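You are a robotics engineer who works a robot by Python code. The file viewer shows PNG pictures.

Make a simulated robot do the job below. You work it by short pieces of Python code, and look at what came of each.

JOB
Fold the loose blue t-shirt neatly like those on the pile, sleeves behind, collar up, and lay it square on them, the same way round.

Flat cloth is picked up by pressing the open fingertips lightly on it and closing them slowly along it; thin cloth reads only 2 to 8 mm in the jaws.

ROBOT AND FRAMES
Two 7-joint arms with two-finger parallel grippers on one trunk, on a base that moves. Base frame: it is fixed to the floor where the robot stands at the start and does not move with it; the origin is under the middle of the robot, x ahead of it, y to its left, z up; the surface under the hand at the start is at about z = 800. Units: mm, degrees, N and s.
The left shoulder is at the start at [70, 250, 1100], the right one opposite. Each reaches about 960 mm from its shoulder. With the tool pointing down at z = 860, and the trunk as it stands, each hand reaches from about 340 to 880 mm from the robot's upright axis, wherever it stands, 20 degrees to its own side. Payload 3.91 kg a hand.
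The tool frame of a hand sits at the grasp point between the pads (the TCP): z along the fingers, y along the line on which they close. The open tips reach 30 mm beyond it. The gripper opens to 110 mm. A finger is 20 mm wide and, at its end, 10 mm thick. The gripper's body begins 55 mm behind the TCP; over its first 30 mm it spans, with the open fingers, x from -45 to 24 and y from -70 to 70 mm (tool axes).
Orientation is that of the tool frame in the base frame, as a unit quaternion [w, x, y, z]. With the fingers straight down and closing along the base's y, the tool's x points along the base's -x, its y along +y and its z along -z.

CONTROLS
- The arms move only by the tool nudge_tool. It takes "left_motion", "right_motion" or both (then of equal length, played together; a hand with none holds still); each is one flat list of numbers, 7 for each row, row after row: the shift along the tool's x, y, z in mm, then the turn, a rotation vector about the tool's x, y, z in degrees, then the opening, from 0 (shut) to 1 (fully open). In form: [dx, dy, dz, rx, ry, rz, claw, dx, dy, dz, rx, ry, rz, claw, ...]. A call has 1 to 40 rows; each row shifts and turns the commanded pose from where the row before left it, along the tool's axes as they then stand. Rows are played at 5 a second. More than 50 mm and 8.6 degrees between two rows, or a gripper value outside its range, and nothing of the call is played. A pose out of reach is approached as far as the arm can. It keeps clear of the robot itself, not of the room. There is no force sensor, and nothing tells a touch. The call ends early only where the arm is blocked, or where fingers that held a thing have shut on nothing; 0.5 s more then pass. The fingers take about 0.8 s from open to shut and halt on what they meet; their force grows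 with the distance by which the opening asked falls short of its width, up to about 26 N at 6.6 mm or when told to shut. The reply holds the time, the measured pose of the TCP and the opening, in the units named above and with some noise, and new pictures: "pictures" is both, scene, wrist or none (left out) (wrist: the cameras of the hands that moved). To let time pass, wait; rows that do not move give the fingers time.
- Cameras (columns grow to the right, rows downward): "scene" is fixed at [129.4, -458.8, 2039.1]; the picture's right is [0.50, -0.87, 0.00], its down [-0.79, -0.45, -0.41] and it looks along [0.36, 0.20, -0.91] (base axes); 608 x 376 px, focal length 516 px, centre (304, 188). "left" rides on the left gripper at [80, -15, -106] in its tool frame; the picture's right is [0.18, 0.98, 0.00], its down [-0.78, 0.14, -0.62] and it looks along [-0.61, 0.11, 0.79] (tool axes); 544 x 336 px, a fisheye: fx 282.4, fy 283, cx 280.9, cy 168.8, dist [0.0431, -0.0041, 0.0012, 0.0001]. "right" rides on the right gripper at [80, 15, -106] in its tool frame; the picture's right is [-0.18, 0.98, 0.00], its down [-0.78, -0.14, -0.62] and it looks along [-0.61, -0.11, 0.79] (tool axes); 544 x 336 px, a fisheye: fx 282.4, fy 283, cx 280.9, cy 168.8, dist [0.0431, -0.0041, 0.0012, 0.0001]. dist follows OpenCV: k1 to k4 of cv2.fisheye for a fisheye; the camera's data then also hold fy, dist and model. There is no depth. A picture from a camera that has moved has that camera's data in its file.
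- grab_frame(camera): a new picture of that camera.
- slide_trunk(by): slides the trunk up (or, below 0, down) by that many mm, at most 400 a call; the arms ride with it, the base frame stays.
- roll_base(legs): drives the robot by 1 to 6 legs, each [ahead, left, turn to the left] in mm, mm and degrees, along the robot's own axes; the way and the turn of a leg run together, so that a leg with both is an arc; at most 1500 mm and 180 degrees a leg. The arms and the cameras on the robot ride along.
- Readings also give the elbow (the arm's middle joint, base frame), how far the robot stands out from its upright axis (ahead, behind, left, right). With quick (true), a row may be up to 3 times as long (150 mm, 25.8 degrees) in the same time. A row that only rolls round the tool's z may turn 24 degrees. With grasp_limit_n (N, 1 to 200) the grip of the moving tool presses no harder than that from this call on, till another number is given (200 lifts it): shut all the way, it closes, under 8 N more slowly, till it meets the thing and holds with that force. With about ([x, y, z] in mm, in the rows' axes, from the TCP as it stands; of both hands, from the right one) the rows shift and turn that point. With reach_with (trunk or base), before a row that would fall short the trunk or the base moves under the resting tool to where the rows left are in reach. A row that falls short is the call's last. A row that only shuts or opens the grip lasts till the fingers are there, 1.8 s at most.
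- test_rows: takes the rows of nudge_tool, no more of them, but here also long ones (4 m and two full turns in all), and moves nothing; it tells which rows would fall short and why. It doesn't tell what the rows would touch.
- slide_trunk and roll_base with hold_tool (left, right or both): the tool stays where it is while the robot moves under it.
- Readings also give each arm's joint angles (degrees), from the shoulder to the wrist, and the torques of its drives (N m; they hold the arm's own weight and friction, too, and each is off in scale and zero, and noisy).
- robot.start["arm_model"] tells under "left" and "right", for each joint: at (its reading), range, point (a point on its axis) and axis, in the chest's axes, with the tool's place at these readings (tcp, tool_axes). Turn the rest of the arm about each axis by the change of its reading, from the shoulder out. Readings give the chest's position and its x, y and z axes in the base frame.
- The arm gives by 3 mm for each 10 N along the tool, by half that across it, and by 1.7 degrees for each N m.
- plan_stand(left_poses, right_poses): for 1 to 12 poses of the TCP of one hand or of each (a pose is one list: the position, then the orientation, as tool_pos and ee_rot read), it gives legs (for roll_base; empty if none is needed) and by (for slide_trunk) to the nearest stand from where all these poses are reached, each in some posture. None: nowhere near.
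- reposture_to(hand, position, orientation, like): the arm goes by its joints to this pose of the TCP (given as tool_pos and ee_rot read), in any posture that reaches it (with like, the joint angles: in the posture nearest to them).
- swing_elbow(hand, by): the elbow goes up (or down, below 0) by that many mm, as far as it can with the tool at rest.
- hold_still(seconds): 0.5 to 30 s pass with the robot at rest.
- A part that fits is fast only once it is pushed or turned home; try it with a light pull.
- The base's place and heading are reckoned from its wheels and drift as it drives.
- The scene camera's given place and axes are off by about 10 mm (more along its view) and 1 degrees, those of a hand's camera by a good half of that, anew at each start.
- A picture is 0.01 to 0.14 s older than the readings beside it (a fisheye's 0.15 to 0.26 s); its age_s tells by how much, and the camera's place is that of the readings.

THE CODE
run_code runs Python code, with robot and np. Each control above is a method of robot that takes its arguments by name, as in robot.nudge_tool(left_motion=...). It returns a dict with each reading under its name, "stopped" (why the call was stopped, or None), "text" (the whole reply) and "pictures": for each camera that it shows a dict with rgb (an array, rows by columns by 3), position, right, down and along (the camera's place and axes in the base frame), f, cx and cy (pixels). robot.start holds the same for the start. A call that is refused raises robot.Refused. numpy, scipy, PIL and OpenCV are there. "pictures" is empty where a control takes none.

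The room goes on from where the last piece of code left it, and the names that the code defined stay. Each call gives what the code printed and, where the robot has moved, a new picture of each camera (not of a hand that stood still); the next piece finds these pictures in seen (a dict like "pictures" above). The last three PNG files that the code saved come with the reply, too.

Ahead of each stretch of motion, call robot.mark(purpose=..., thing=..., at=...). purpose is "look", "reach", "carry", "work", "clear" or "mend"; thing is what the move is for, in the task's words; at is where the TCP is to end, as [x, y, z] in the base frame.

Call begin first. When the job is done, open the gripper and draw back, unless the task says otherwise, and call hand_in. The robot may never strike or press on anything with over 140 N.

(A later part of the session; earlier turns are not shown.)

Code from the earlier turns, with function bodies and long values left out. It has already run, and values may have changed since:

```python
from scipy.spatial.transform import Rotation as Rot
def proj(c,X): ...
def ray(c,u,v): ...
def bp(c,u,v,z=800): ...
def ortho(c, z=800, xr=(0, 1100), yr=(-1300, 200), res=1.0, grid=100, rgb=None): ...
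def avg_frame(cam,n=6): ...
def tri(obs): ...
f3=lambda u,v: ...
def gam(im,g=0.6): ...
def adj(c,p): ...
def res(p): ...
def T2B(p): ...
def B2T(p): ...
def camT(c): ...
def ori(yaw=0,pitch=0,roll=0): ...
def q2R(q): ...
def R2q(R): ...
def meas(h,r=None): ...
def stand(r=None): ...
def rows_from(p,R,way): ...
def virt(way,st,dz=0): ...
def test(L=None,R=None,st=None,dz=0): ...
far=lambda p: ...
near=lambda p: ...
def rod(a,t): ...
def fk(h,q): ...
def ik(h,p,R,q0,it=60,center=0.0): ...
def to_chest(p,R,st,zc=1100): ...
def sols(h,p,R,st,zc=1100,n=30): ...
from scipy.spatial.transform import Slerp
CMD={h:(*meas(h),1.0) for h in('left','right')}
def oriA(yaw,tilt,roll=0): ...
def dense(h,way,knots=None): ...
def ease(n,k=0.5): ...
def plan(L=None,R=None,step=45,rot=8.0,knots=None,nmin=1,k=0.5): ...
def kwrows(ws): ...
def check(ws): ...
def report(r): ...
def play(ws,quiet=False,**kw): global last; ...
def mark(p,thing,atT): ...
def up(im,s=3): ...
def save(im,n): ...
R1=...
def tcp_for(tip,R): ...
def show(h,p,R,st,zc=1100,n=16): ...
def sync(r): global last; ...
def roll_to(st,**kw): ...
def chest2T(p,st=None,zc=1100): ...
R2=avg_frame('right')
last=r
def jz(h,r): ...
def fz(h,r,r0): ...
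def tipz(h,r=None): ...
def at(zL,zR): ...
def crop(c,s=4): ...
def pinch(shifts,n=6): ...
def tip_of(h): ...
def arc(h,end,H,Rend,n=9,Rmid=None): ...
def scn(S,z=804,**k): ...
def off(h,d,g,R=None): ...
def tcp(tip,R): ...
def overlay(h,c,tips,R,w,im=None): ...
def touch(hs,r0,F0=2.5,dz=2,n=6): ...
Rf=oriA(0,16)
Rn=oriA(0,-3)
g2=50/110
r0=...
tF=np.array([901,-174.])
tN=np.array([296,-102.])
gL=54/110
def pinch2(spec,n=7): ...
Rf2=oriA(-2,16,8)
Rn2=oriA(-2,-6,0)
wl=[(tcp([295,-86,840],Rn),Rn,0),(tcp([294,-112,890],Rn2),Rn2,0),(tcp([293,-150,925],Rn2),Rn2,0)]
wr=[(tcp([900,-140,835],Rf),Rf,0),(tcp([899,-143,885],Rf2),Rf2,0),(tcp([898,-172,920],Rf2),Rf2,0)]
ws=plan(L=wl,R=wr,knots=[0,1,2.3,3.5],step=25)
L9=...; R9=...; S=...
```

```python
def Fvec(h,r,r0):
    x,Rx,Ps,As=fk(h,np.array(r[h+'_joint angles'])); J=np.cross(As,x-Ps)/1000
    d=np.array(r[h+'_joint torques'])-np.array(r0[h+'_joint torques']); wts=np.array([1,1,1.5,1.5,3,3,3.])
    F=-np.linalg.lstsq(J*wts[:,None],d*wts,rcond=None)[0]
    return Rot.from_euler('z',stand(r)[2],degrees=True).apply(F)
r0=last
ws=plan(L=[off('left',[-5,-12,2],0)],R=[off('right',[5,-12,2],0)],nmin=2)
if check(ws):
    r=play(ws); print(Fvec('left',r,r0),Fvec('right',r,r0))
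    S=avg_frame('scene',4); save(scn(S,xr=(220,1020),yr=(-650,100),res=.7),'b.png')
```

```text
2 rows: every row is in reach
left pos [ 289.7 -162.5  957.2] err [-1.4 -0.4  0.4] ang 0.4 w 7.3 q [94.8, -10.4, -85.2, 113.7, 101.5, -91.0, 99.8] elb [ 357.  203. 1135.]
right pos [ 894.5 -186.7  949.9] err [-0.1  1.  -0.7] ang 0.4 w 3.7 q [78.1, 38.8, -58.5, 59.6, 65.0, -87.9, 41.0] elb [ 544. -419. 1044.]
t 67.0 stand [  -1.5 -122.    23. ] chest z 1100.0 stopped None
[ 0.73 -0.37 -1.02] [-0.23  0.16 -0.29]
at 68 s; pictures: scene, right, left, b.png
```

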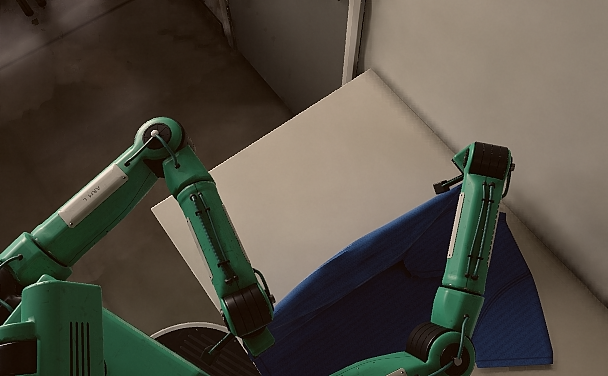

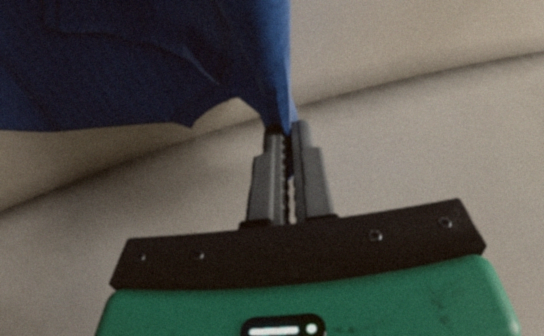

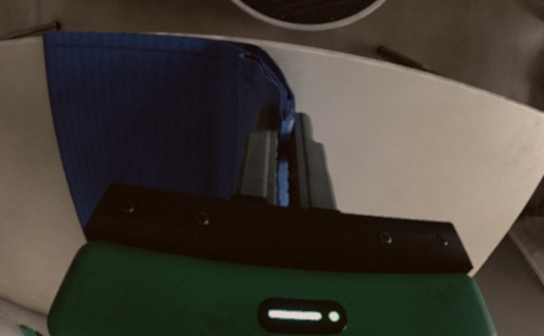

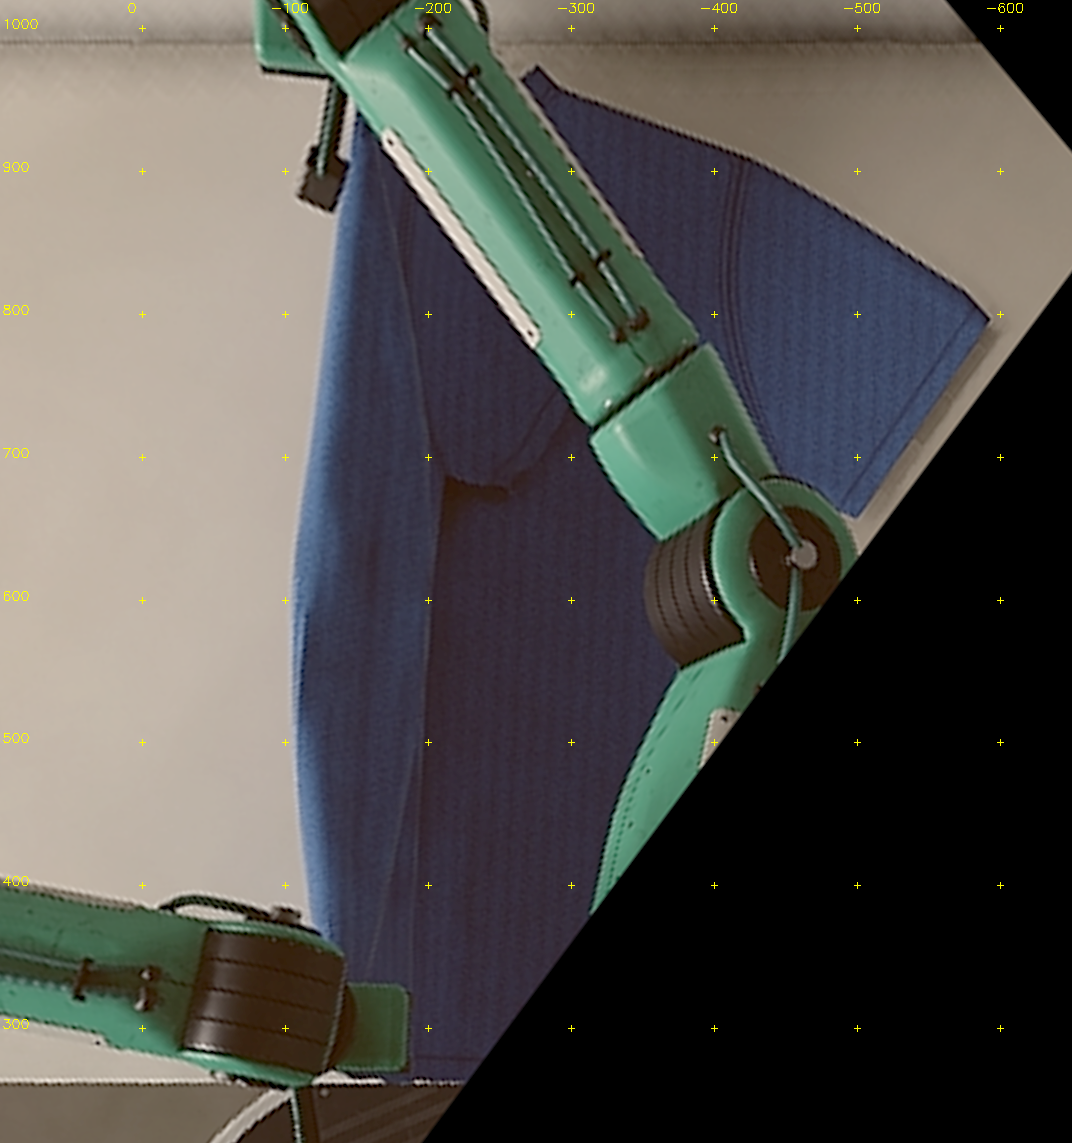

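```python
Rf3=oriA(-2,22,28); Rn3=oriA(-2,-8,-8)
ws=plan(L=[(tcp([288,-186,985],Rn3),Rn3,0)],R=[(tcp([903,-212,979],Rf3),Rf3,0)],nmin=4,rot=6)
if check(ws):
    mark('work','turn the body of the blue t-shirt over onto its right sleeve',tcp([903,-480,979],Rf3)); r=play(ws,quiet=True)
    r=roll_to([-6,-390,23])
    R9=avg_frame('right',3); L9=avg_frame('left',3); S=avg_frame('scene',4)
    save(np.vstack([up(gam(R9['rgb'],.6),2),up(gam(L9['rgb'],.6),2)]),'a.png'); save(scn(S,xr=(220,1020),yr=(-750,0),res=.7),'b.png')
    print(tip_of('left'),tip_of('right'))
```

```text
5 rows: every row is in reach
left pos [ 286.7 -456.5 1014.3] err [0. 0. 0.] ang 0.0 w 7.3 q [95.3, -10.1, -77.1, 111.4, 106.0, -90.3, 97.8] elb [ 348.  -67. 1141.]
right pos [ 887.7 -492.8 1002.7] err [0. 0. 0.] ang 0.0 w 3.7 q [73.0, 48.6, -48.2, 69.1, 75.1, -77.5, 42.9] elb [ 517. -758. 1032.]
t 71.6 stand [  -5.6 -396.    23.5] chest z 1099.5 stopped None
[ 282.34 -460.44  984.87] [ 899.21 -480.04  978.1 ]
at 73 s; pictures: scene, right, left, a.png, b.png
```

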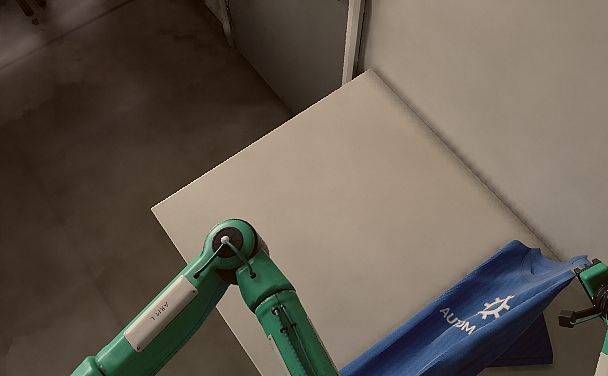

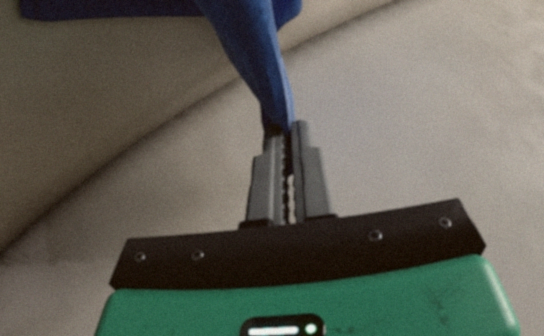

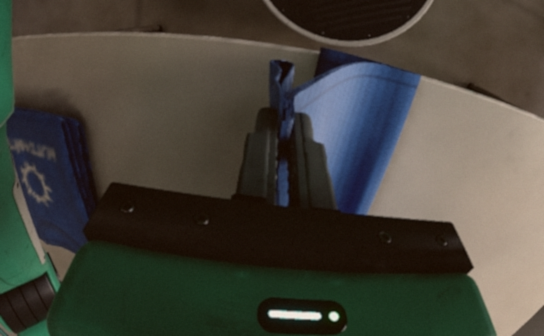

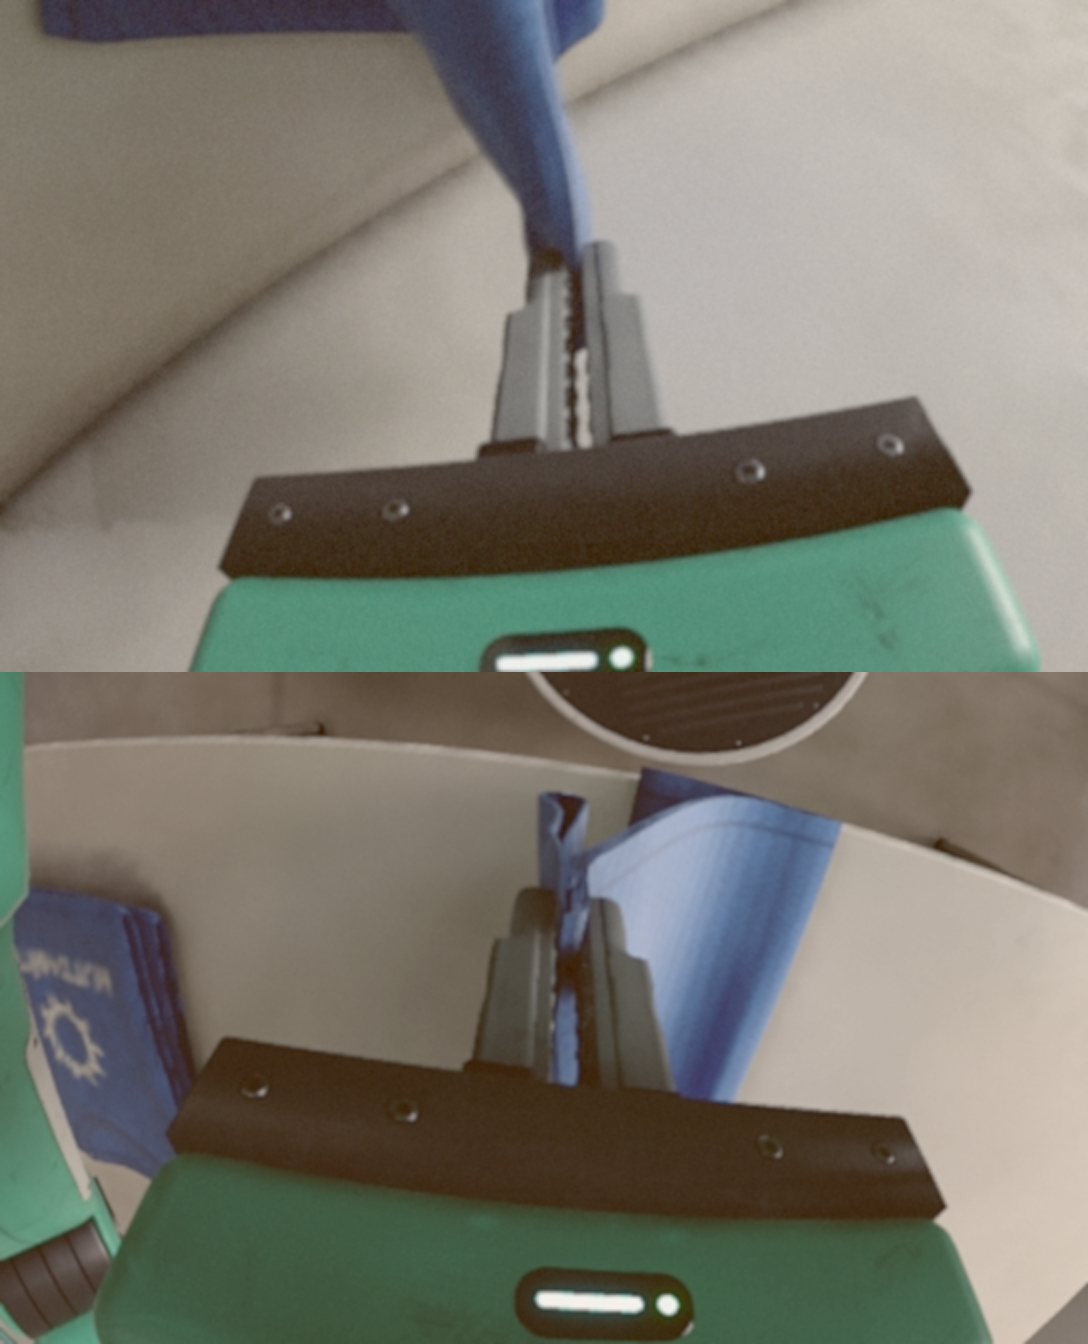

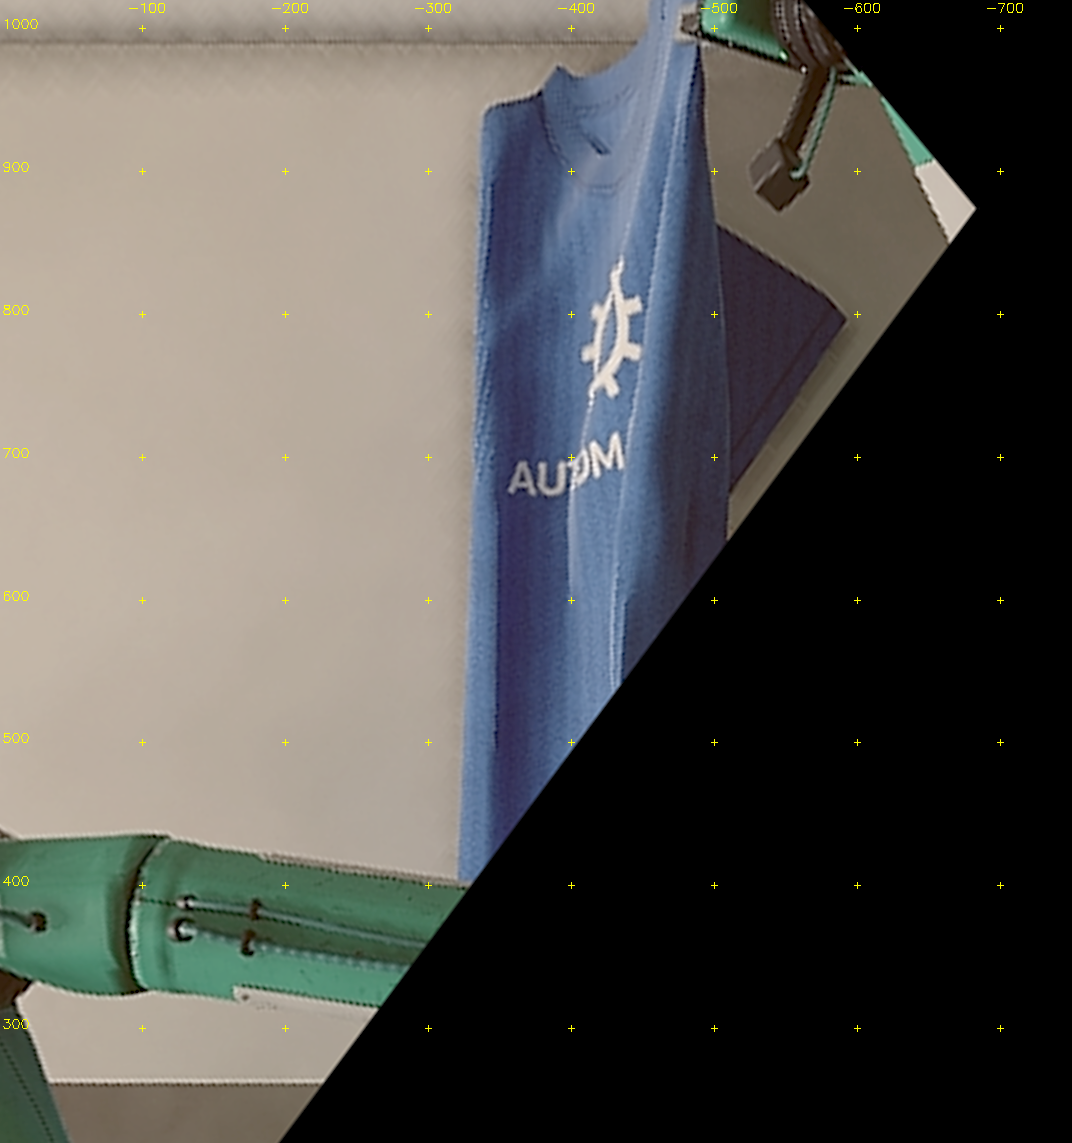

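```python
print('leg',bp(camT(L9),160,27.5,z=0).round(),bp(camT(L9),470,86.5,z=0).round())
L9r=L9
for h in CMD: 
    q,e,_=ik(h,*to_chest(*CMD[h][:2],[-6,-646,23]),last[h+'_joint angles']); print(h,q.round(),round(e,1))
before={h:tip_of(h) for h in CMD}
r=roll_to([-6,-640,23.5],hold_tool='both')
print({h:(tip_of(h)-before[h]).round(1) for h in CMD})
L9=avg_frame('left',3); S=avg_frame('scene',4)
save(scn(S,xr=(220,1020),yr=(-750,0),res=.7),'b.png')
```

```text
leg [  297. -1083.     0.] [297. 250.   0.]
left [ 89.  29. -71. 128. 111. -99.  78.] 0.0
right [ 82.  20. -56.  48.  64. -72.  51.] 0.0
left pos [ 286.2 -457.5 1014.1] err [0. 0. 0.] ang 0.0 w 7.3 q [89.6, 27.6, -71.1, 128.8, 111.2, -98.7, 79.0] elb [ 223.  -87. 1104.]
right pos [ 886.9 -495.5 1002.4] err [0. 0. 0.] ang 0.0 w 3.7 q [80.9, 21.9, -54.6, 52.0, 63.2, -73.6, 53.0] elb [ 551. -820. 1052.]
t 78.2 stand [  -7.9 -642.9   23.1] chest z 1099.7 stopped None
{'left': array([-0.4, -1. , -0.2]), 'right': array([-0.7, -2.8, -0.3])}
at 79 s; pictures: scene, right, b.png
```

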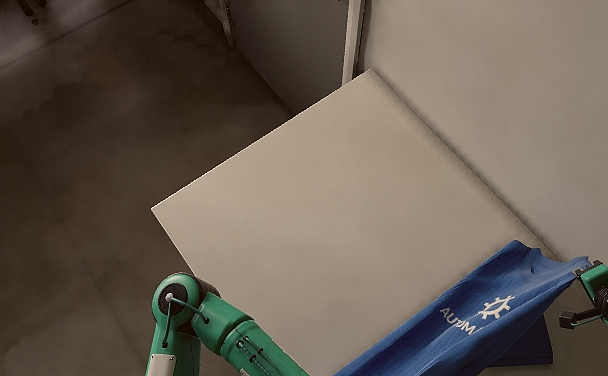

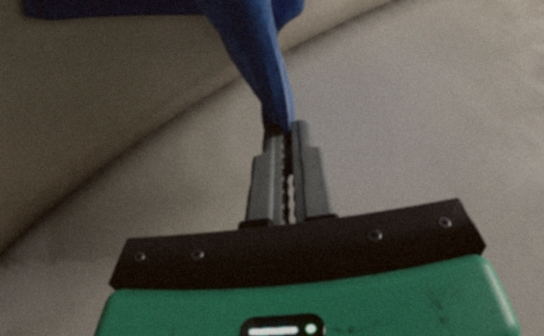

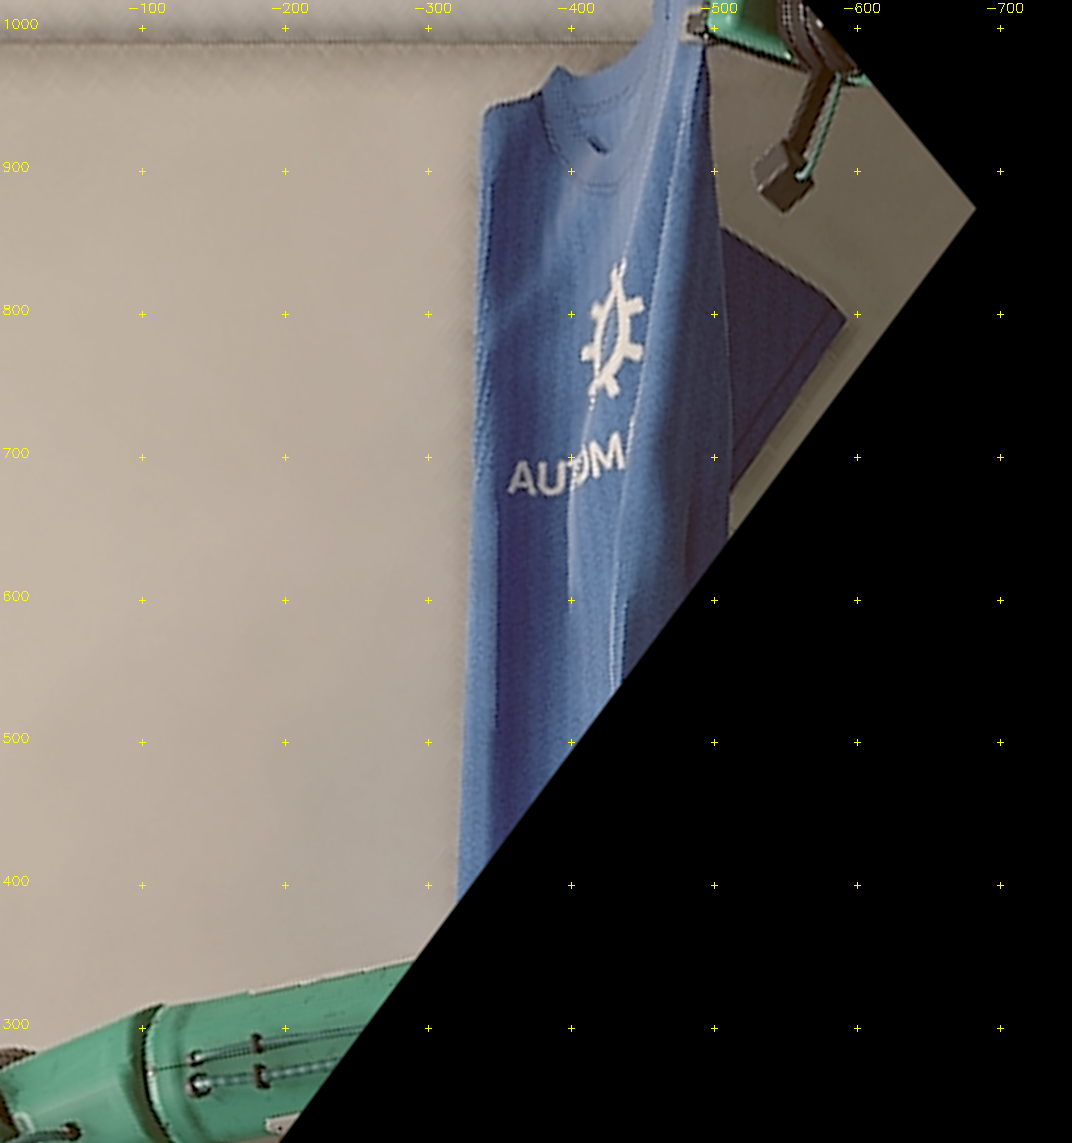

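```python
c=camT(L9)
save(up(gam(L9['rgb'][:200,180:480],.6),4),'a.png')
R9=avg_frame('right',4); save(up(gam(R9['rgb'][:200,:400],.55),3),'b.png')
d=ray(c,282,61)
for u in (255,260,265,270): print(u,(c['position']+d*(u-c['position'][0])/d[0]).round())
print(tip_of('left'),tip_of('right'))
for p in [(321,48),(420,75),(355,213)]: print(bp(c,*p,z=806).round())
```

```text
255 [ 255. -473.  897.]
260 [ 260. -477.  860.]
265 [ 265. -480.  824.]
270 [ 270. -483.  788.]
[ 281.91 -461.48  984.68] [ 898.54 -482.8   977.84]
[ 245. -441.  806.]
[ 249. -321.  806.]
[ 454. -347.  806.]
at 79 s; pictures: a.png, b.png
```

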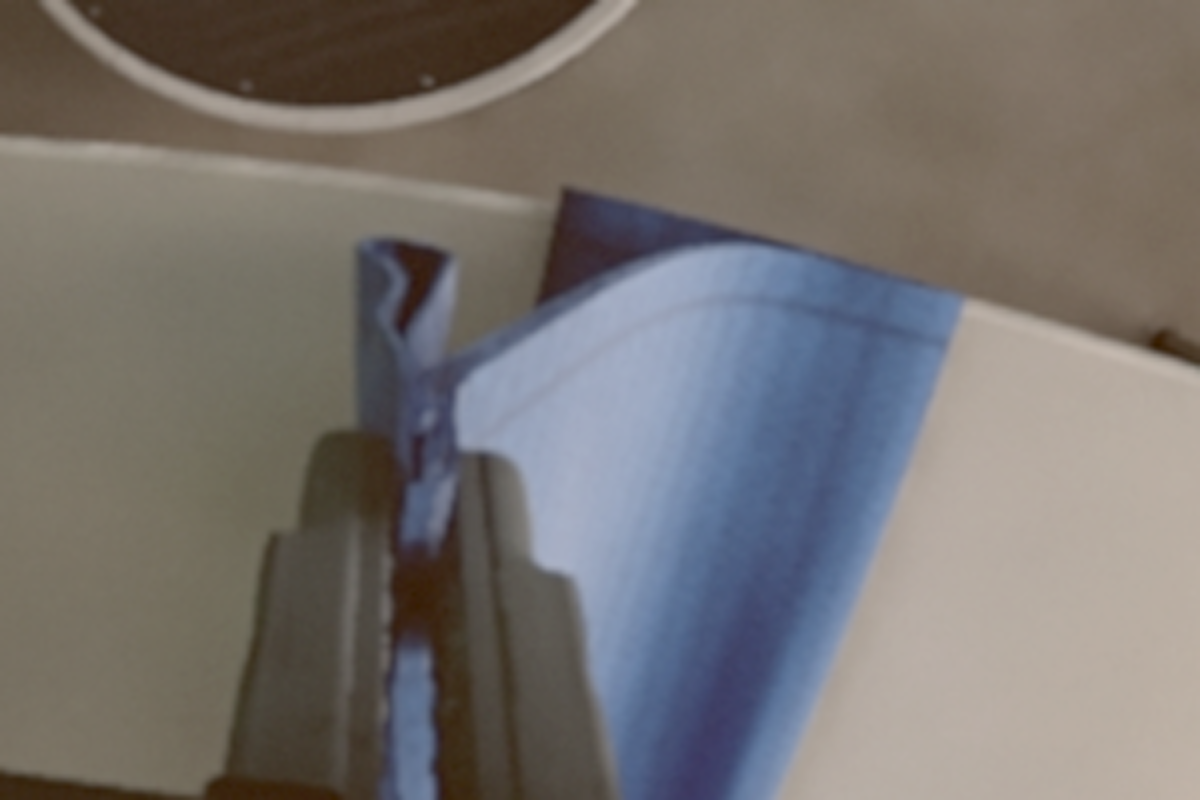

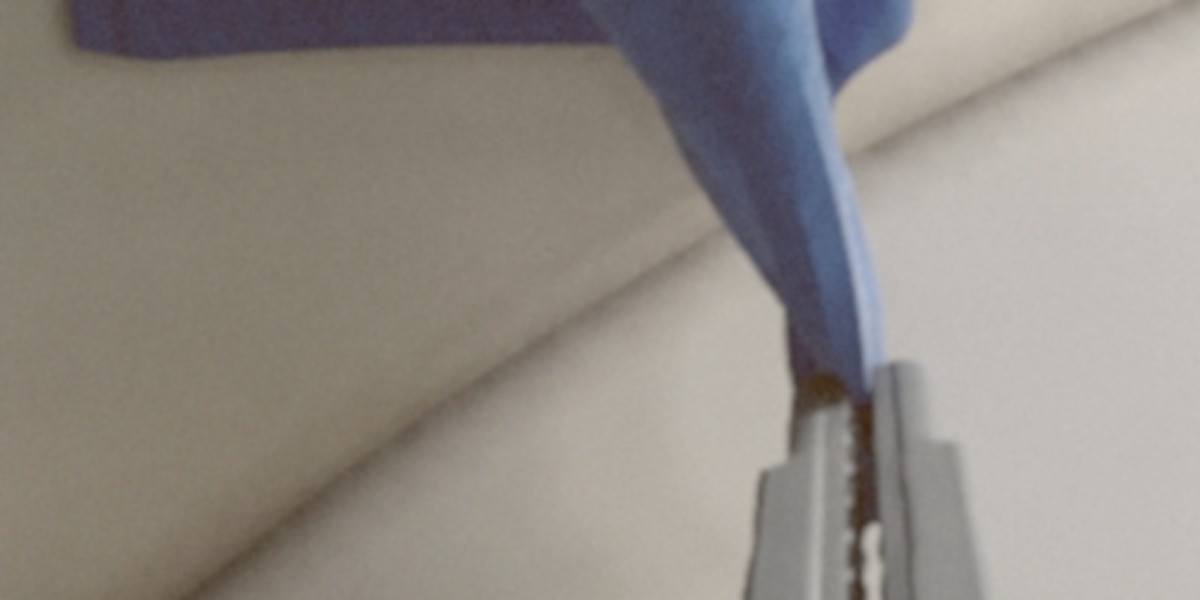

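```python
def W(tip,R,g=0): return (tcp(tip,R),R,g)
for rl in (30,22,14):
    wl=[W([280,-468,940],oriA(-2,-8,rl*.35)),W([279,-486,898],oriA(-2,-8,rl*.75)),W([277,-530,862],oriA(-2,-8,rl*.95)),W([276,-560,836],oriA(-2,-8,rl)),W([275,-570,824],oriA(-2,-8,rl))]
    wr=[W([896,-491,934],oriA(-2,21,32)),W([894,-511,892],oriA(-2,20,36)),W([892,-556,856],oriA(-2,18,40)),W([890,-587,830],oriA(-2,16,42)),W([889,-597,818],oriA(-2,15,42))]
    ws=plan(L=wl,R=wr,step=25,rot=6,knots=[0,50,100,160,205,225])
    if check(ws):
        print(rl); mark('work','turn the body of the blue t-shirt over onto its right sleeve',wr[-1][0]); r=play(ws)
        R9=avg_frame('right',3); L9=avg_frame('left',3); S=avg_frame('scene',4)
        save(np.vstack([up(gam(R9['rgb'],.6),2),up(gam(L9['rgb'],.6),2)]),'a.png'); save(scn(S,z=808,xr=(220,1020),yr=(-750,0),res=.7),'b.png')
        break
```

```text
14 rows: every row is in reach
30
left pos [ 279.  -585.2  850. ] err [ 0.4 -0.2  0.3] ang 0.4 w 7.1 q [99.6, -14.0, -108.5, 113.1, 103.4, -95.2, 100.3] elb [ 350. -341. 1158.]
right pos [ 880.3 -616.4  839. ] err [-0.2 -0.3 -0.5] ang 0.3 w 3.6 q [58.2, 35.4, -43.0, 60.0, 78.8, -60.6, 37.5] elb [ 509. -932.  937.]
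t 81.9 stand [  -8.  -642.8   23.1] chest z 1100.1 stopped None
at 82 s; pictures: scene, right, left, a.png, b.png
```

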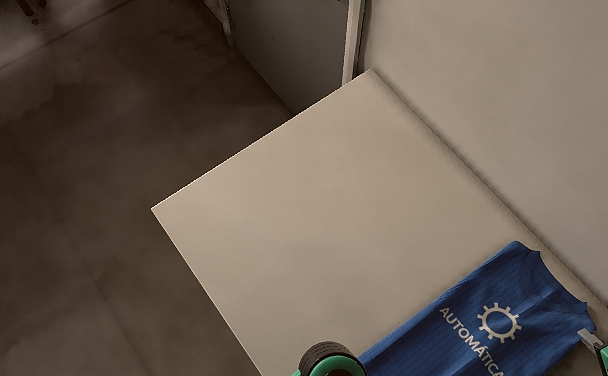

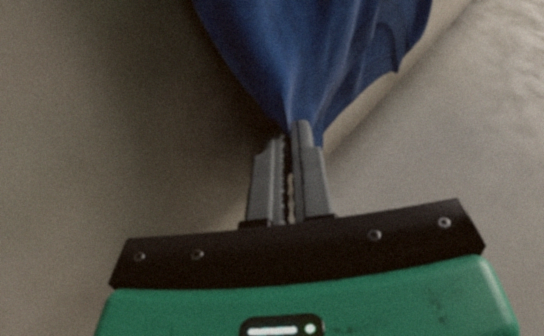

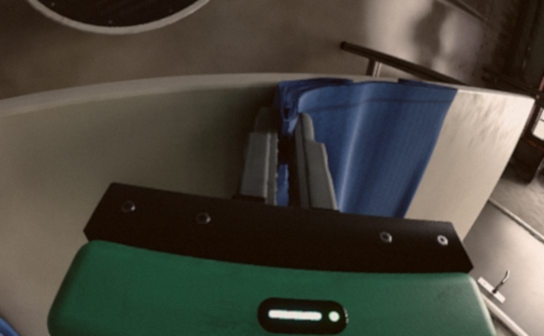

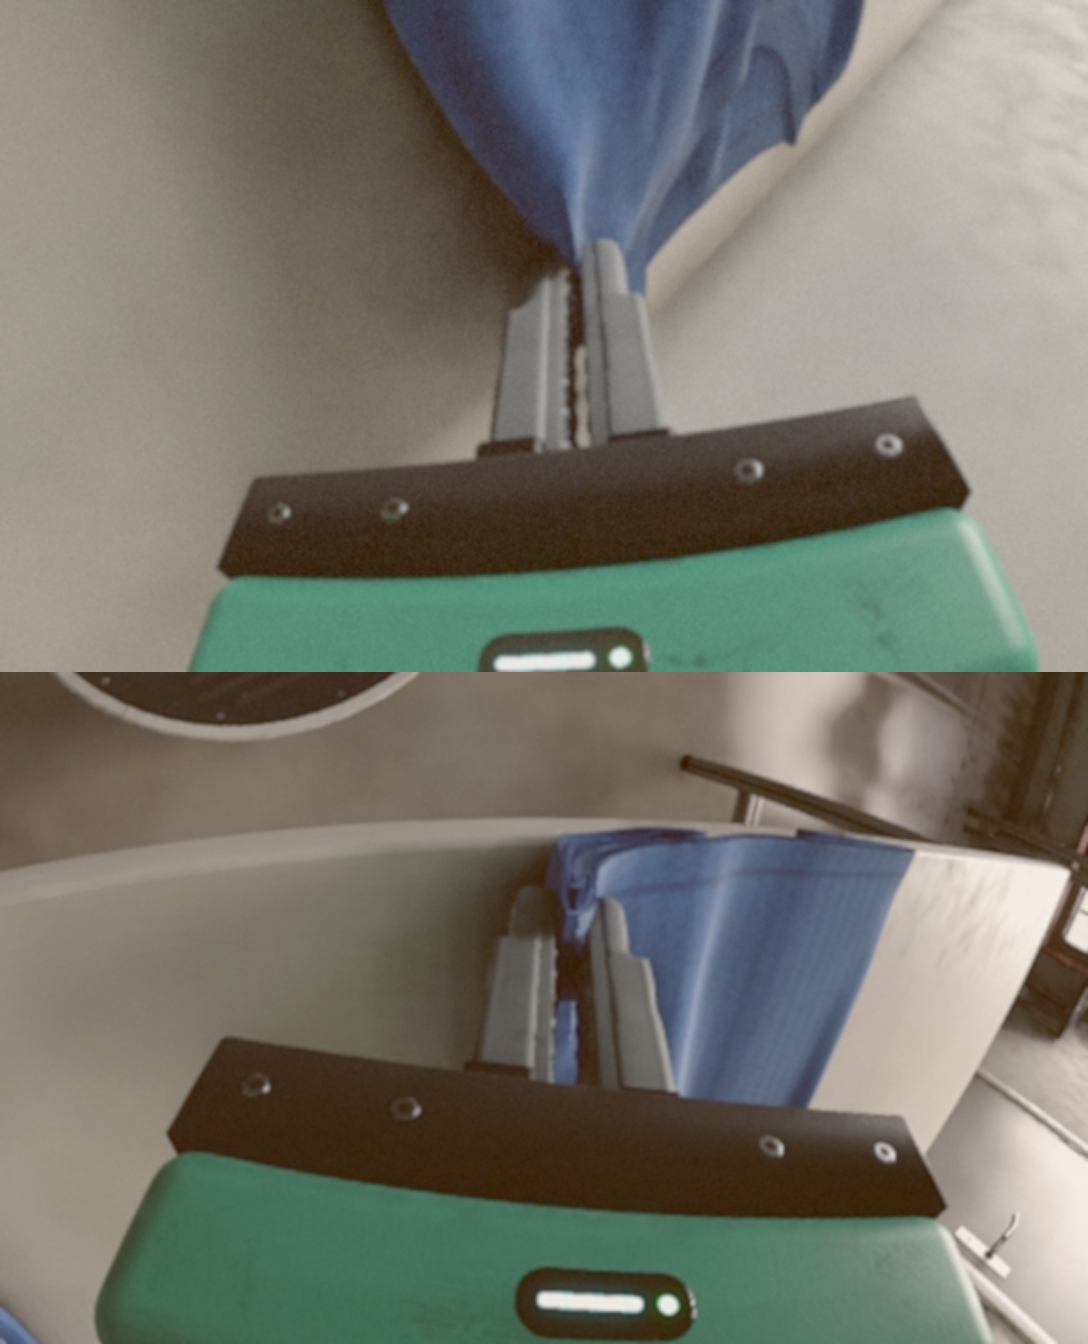

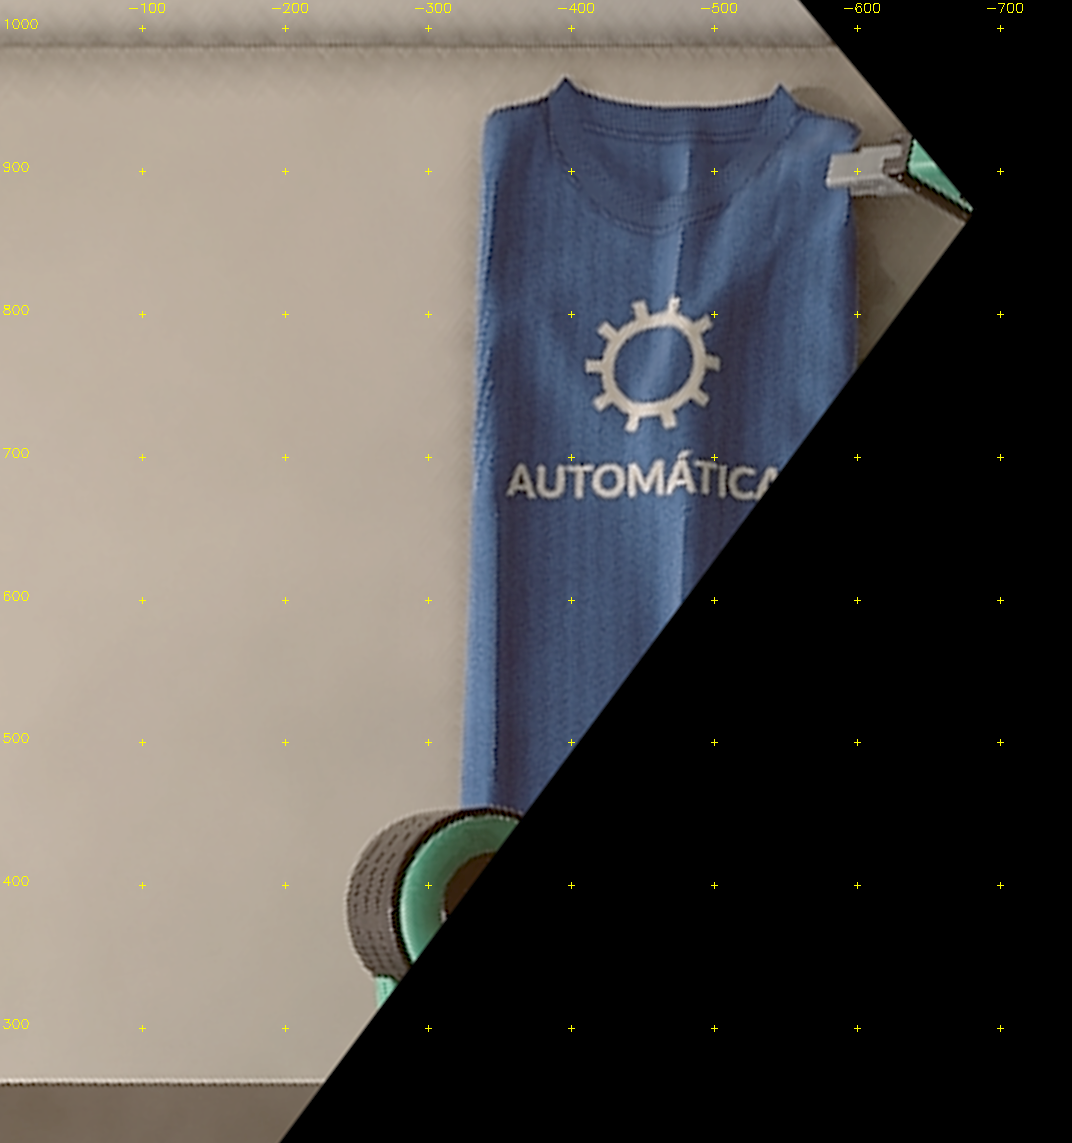

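```python
g1=22/110
def release(h,d0):
    p,R,_=CMD[h]; p=p+np.array(d0,float); b=-R[:,2]; e=np.array([0,-1.,0])
    return [(CMD[h][0]+np.array(d0)*.5,R,0),(p,R,0),(p,R,g1*.6),(p+3*e,R,g1),(p+10*e+6*b,R,g1),(p+20*e+16*b,R,g1),(p+26*e+32*b,R,g1),(p+26*e+45*b+[0,0,22],R,g1),(p+20*e+50*b+[0,0,60],R,g1)]
ws={'left':release('left',[-1,-14,-3]),'right':release('right',[0,-14,-2])}
if not check(ws):
    p,R,_=CMD['left']; sl=Slerp([0,1],Rot.from_matrix([R,oriA(-2,-8,12)]))
    ws['left']=[(w[0]+30*R[:,2]-30*sl(i/8).as_matrix()[:,2],sl(i/8).as_matrix(),w[2]) for i,w in enumerate(ws['left'])]
if check(ws):
    mark('clear','let go of the edge of the blue t-shirt',ws['right'][-1][0]); r=play(ws)
    R9=avg_frame('right',3); L9=avg_frame('left',3); S=avg_frame('scene',4)
    save(np.vstack([up(gam(R9['rgb'],.6),2),up(gam(L9['rgb'],.6),2)]),'a.png'); save(scn(S,z=808,xr=(220,1020),yr=(-750,0),res=.7),'b.png')
```

```text
9 rows: left hand would fall short: row 7, 8 (row 7: the arm would meet the robot's body; short by 4.0 mm and 0.0 degrees; another posture of the arm reaches the last pose; with reach_with the robot looks for a place from which the rows are in reach)
9 rows: every row is in reach
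left pos [ 283.8 -635.6  953.5] err [-0.2 -0.3  0.6] ang 0.3 w 22.3 q [102.4, -9.0, -90.9, 113.7, 109.4, -93.5, 96.9] elb [ 340. -310. 1184.]
right pos [ 866.1 -681.9  933.7] err [-0.4  0.1  0.3] ang 0.2 w 21.8 q [61.3, 44.6, -40.3, 69.2, 83.0, -69.6, 41.4] elb [ 505. -989.  972.]
t 84.2 stand [  -8.  -642.7   23.1] chest z 1099.7 stopped None
at 84 s; pictures: scene, right, left, a.png, b.png
```

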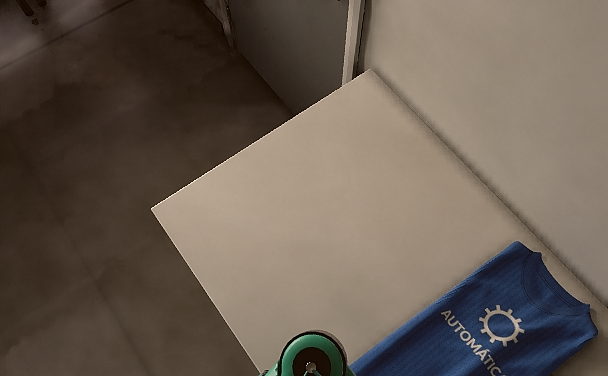

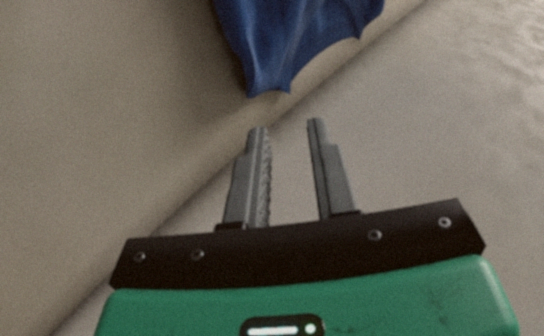

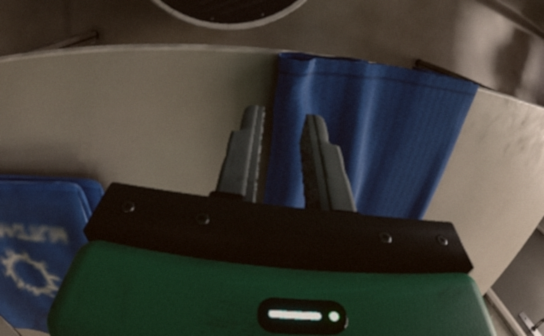

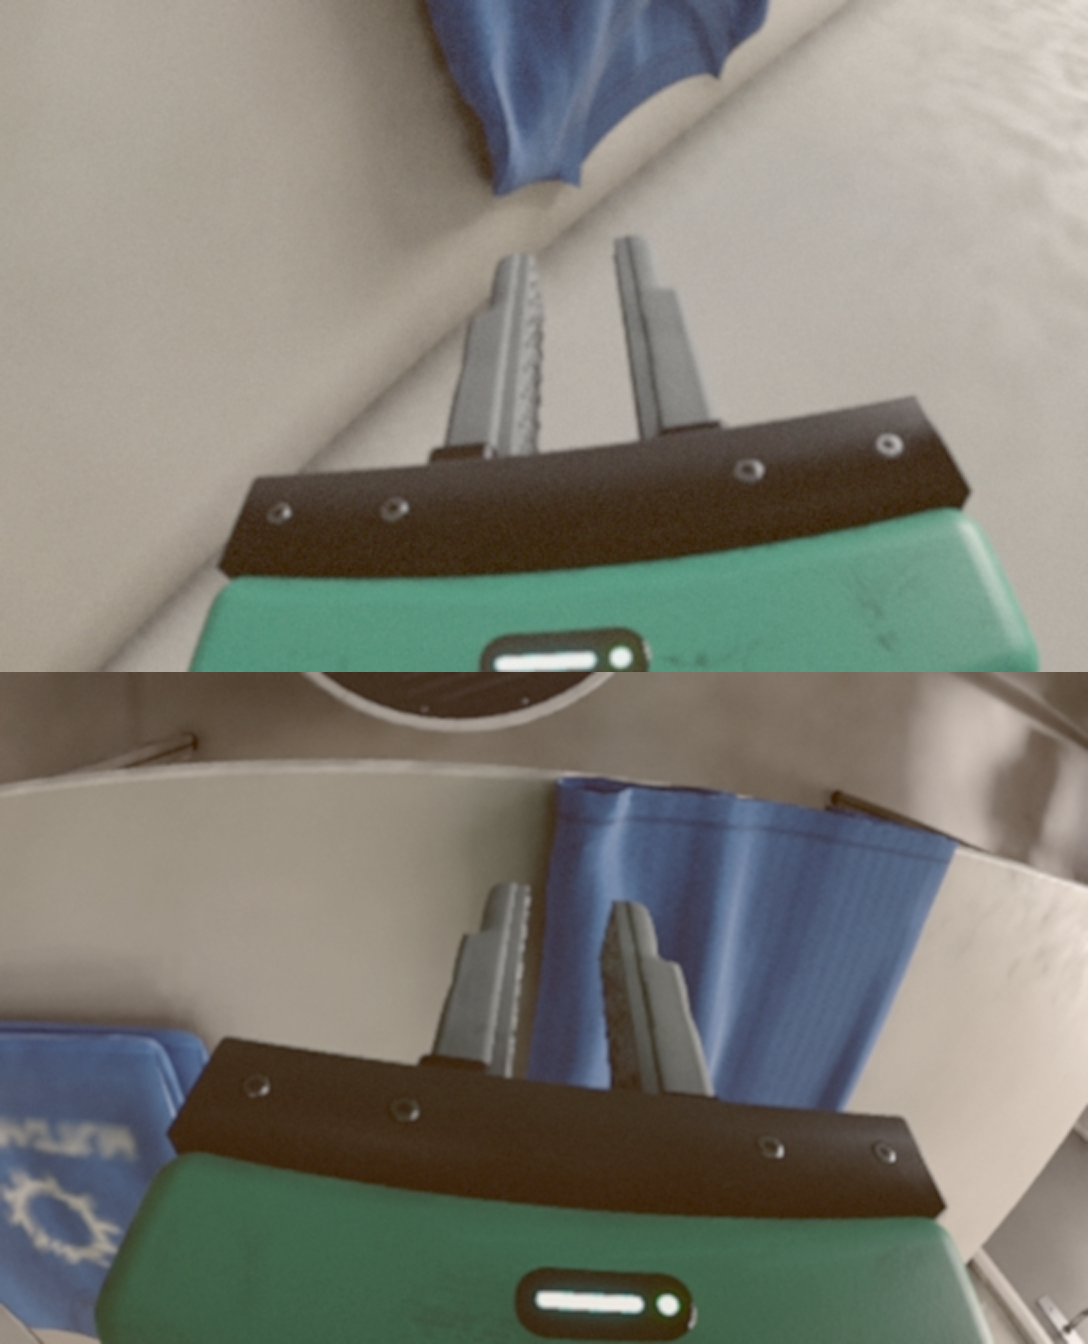

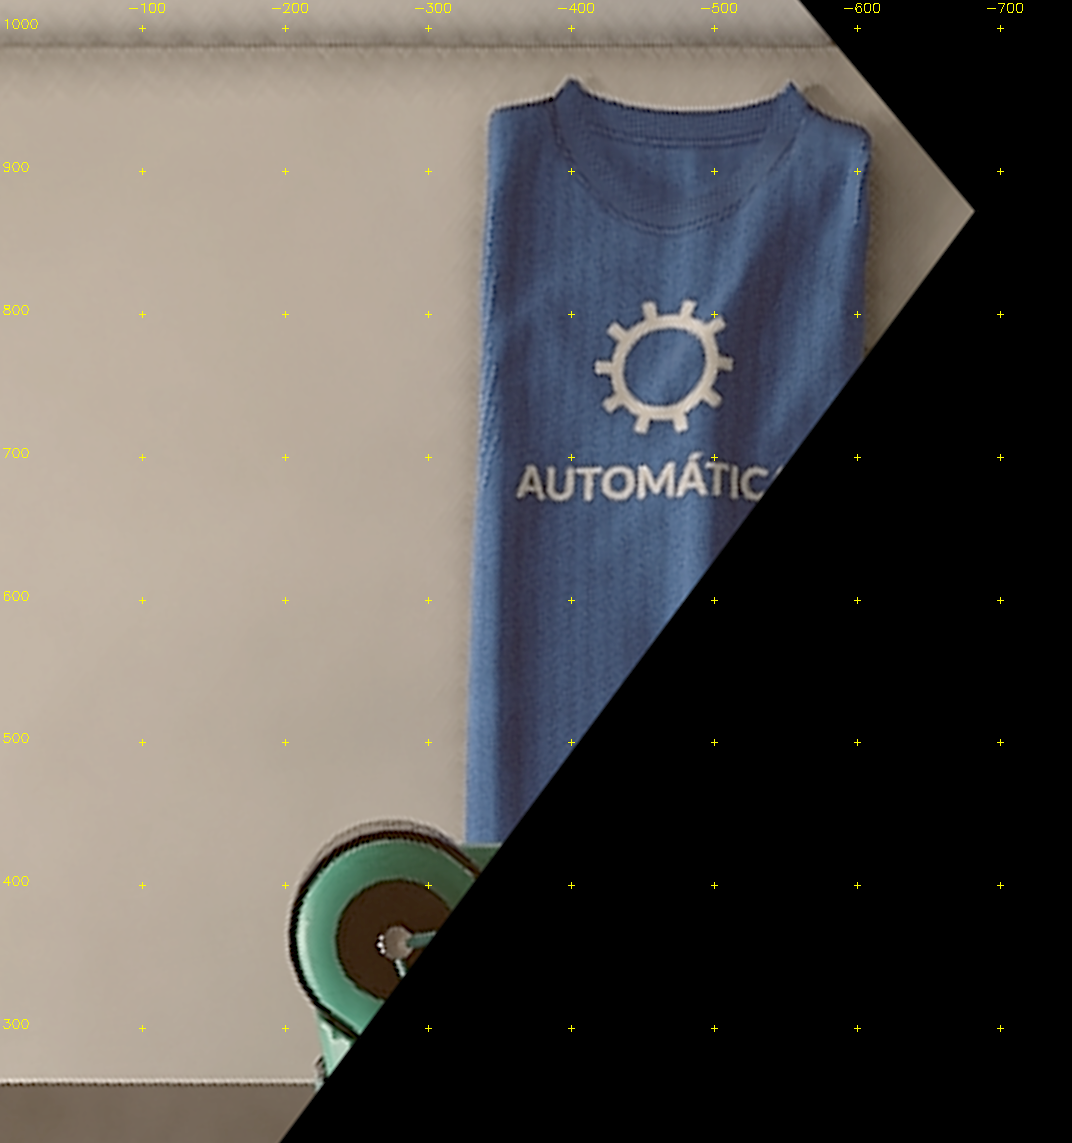

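```python
save(np.hstack([up(gam(R1['rgb'][:130,:220],.55),4),up(gam(R2['rgb'][:130,:220],.55),4)]),'a.png')
save(gam(ortho(camT(L9),z=812,xr=(200,800),yr=(-1150,-250),res=.7),.6),'b.png')
def oriP(h,pitch): return ori(-90 if h=='left' else 90,pitch,0)
def ikpath(h,poses,st,zc,q):
    for tip,pt in poses:
        R=oriP(h,pt); q,e,Ps=ik(h,*to_chest(tcp(tip,R),R,st,zc),q); print(h,tip,pt,q.round(),round(e,1),Ps[3].round())
    return q
for h,v0,v1,q in(('left',-380,-848,[85,20,-80,90,75,-90,140]),('right',-560,-1028,[75,10,-70,85,70,-90,-40])):
    q=ikpath(h,[([597,v0,805],0)],[-40,-560,0],1100,q)
    q=ikpath(h,[([597,v0,1190],20)],[-40,-560,0],1270,q)
    q=ikpath(h,[([765,v1,1170],30),([600,v1,1030],45),([405,v1,852],58)],[-110,-938,0],1270,q)
```

```text
left [597, -380, 805] 0 [ 82.  35. -90.  88.  84. -86. -36.] 0.0 [402. 465. -46.]
left [597, -380, 1190] 20 [ 98.  40. -82. 102.  81. -92. -29.] 0.1 [381. 494.  50.]
left [765, -848, 1170] 30 [ 95.   9. -85.  47.  71. -74. -51.] 0.0 [462. 298.  39.]
left [600, -848, 1030] 45 [ 85.  30. -96. 101.  39. -72.  -7.] 0.0 [422. 432. -33.]
left [405, -848, 852] 58 [  62.   30. -114.  118.   -8.  -89.   21.] 0.1 [ 377.  435. -174.]
right [597, -560, 805] 0 [ 72.  12. -74.  77.  70. -97. -29.] 0.0 [ 444. -314. -115.]
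right [597, -560, 1190] 20 [  88.   14.  -68.   91.   68. -105.  -20.] 0.2 [ 458. -330.   -7.]
right [765, -1028, 1170] 30 [ 90.   9. -70.  47.  59. -80. -54.] 0.0 [ 465. -290.    6.]
right [600, -1028, 1030] 45 [ 72.  30. -80. 101.  32. -79. -18.] 0.0 [ 407. -429. -106.]
right [405, -1028, 852] 58 [ 48.  34. -98. 118. -14. -86.   8.] 0.0 [ 320. -454. -231.]
at 84 s; pictures: a.png, b.png
```

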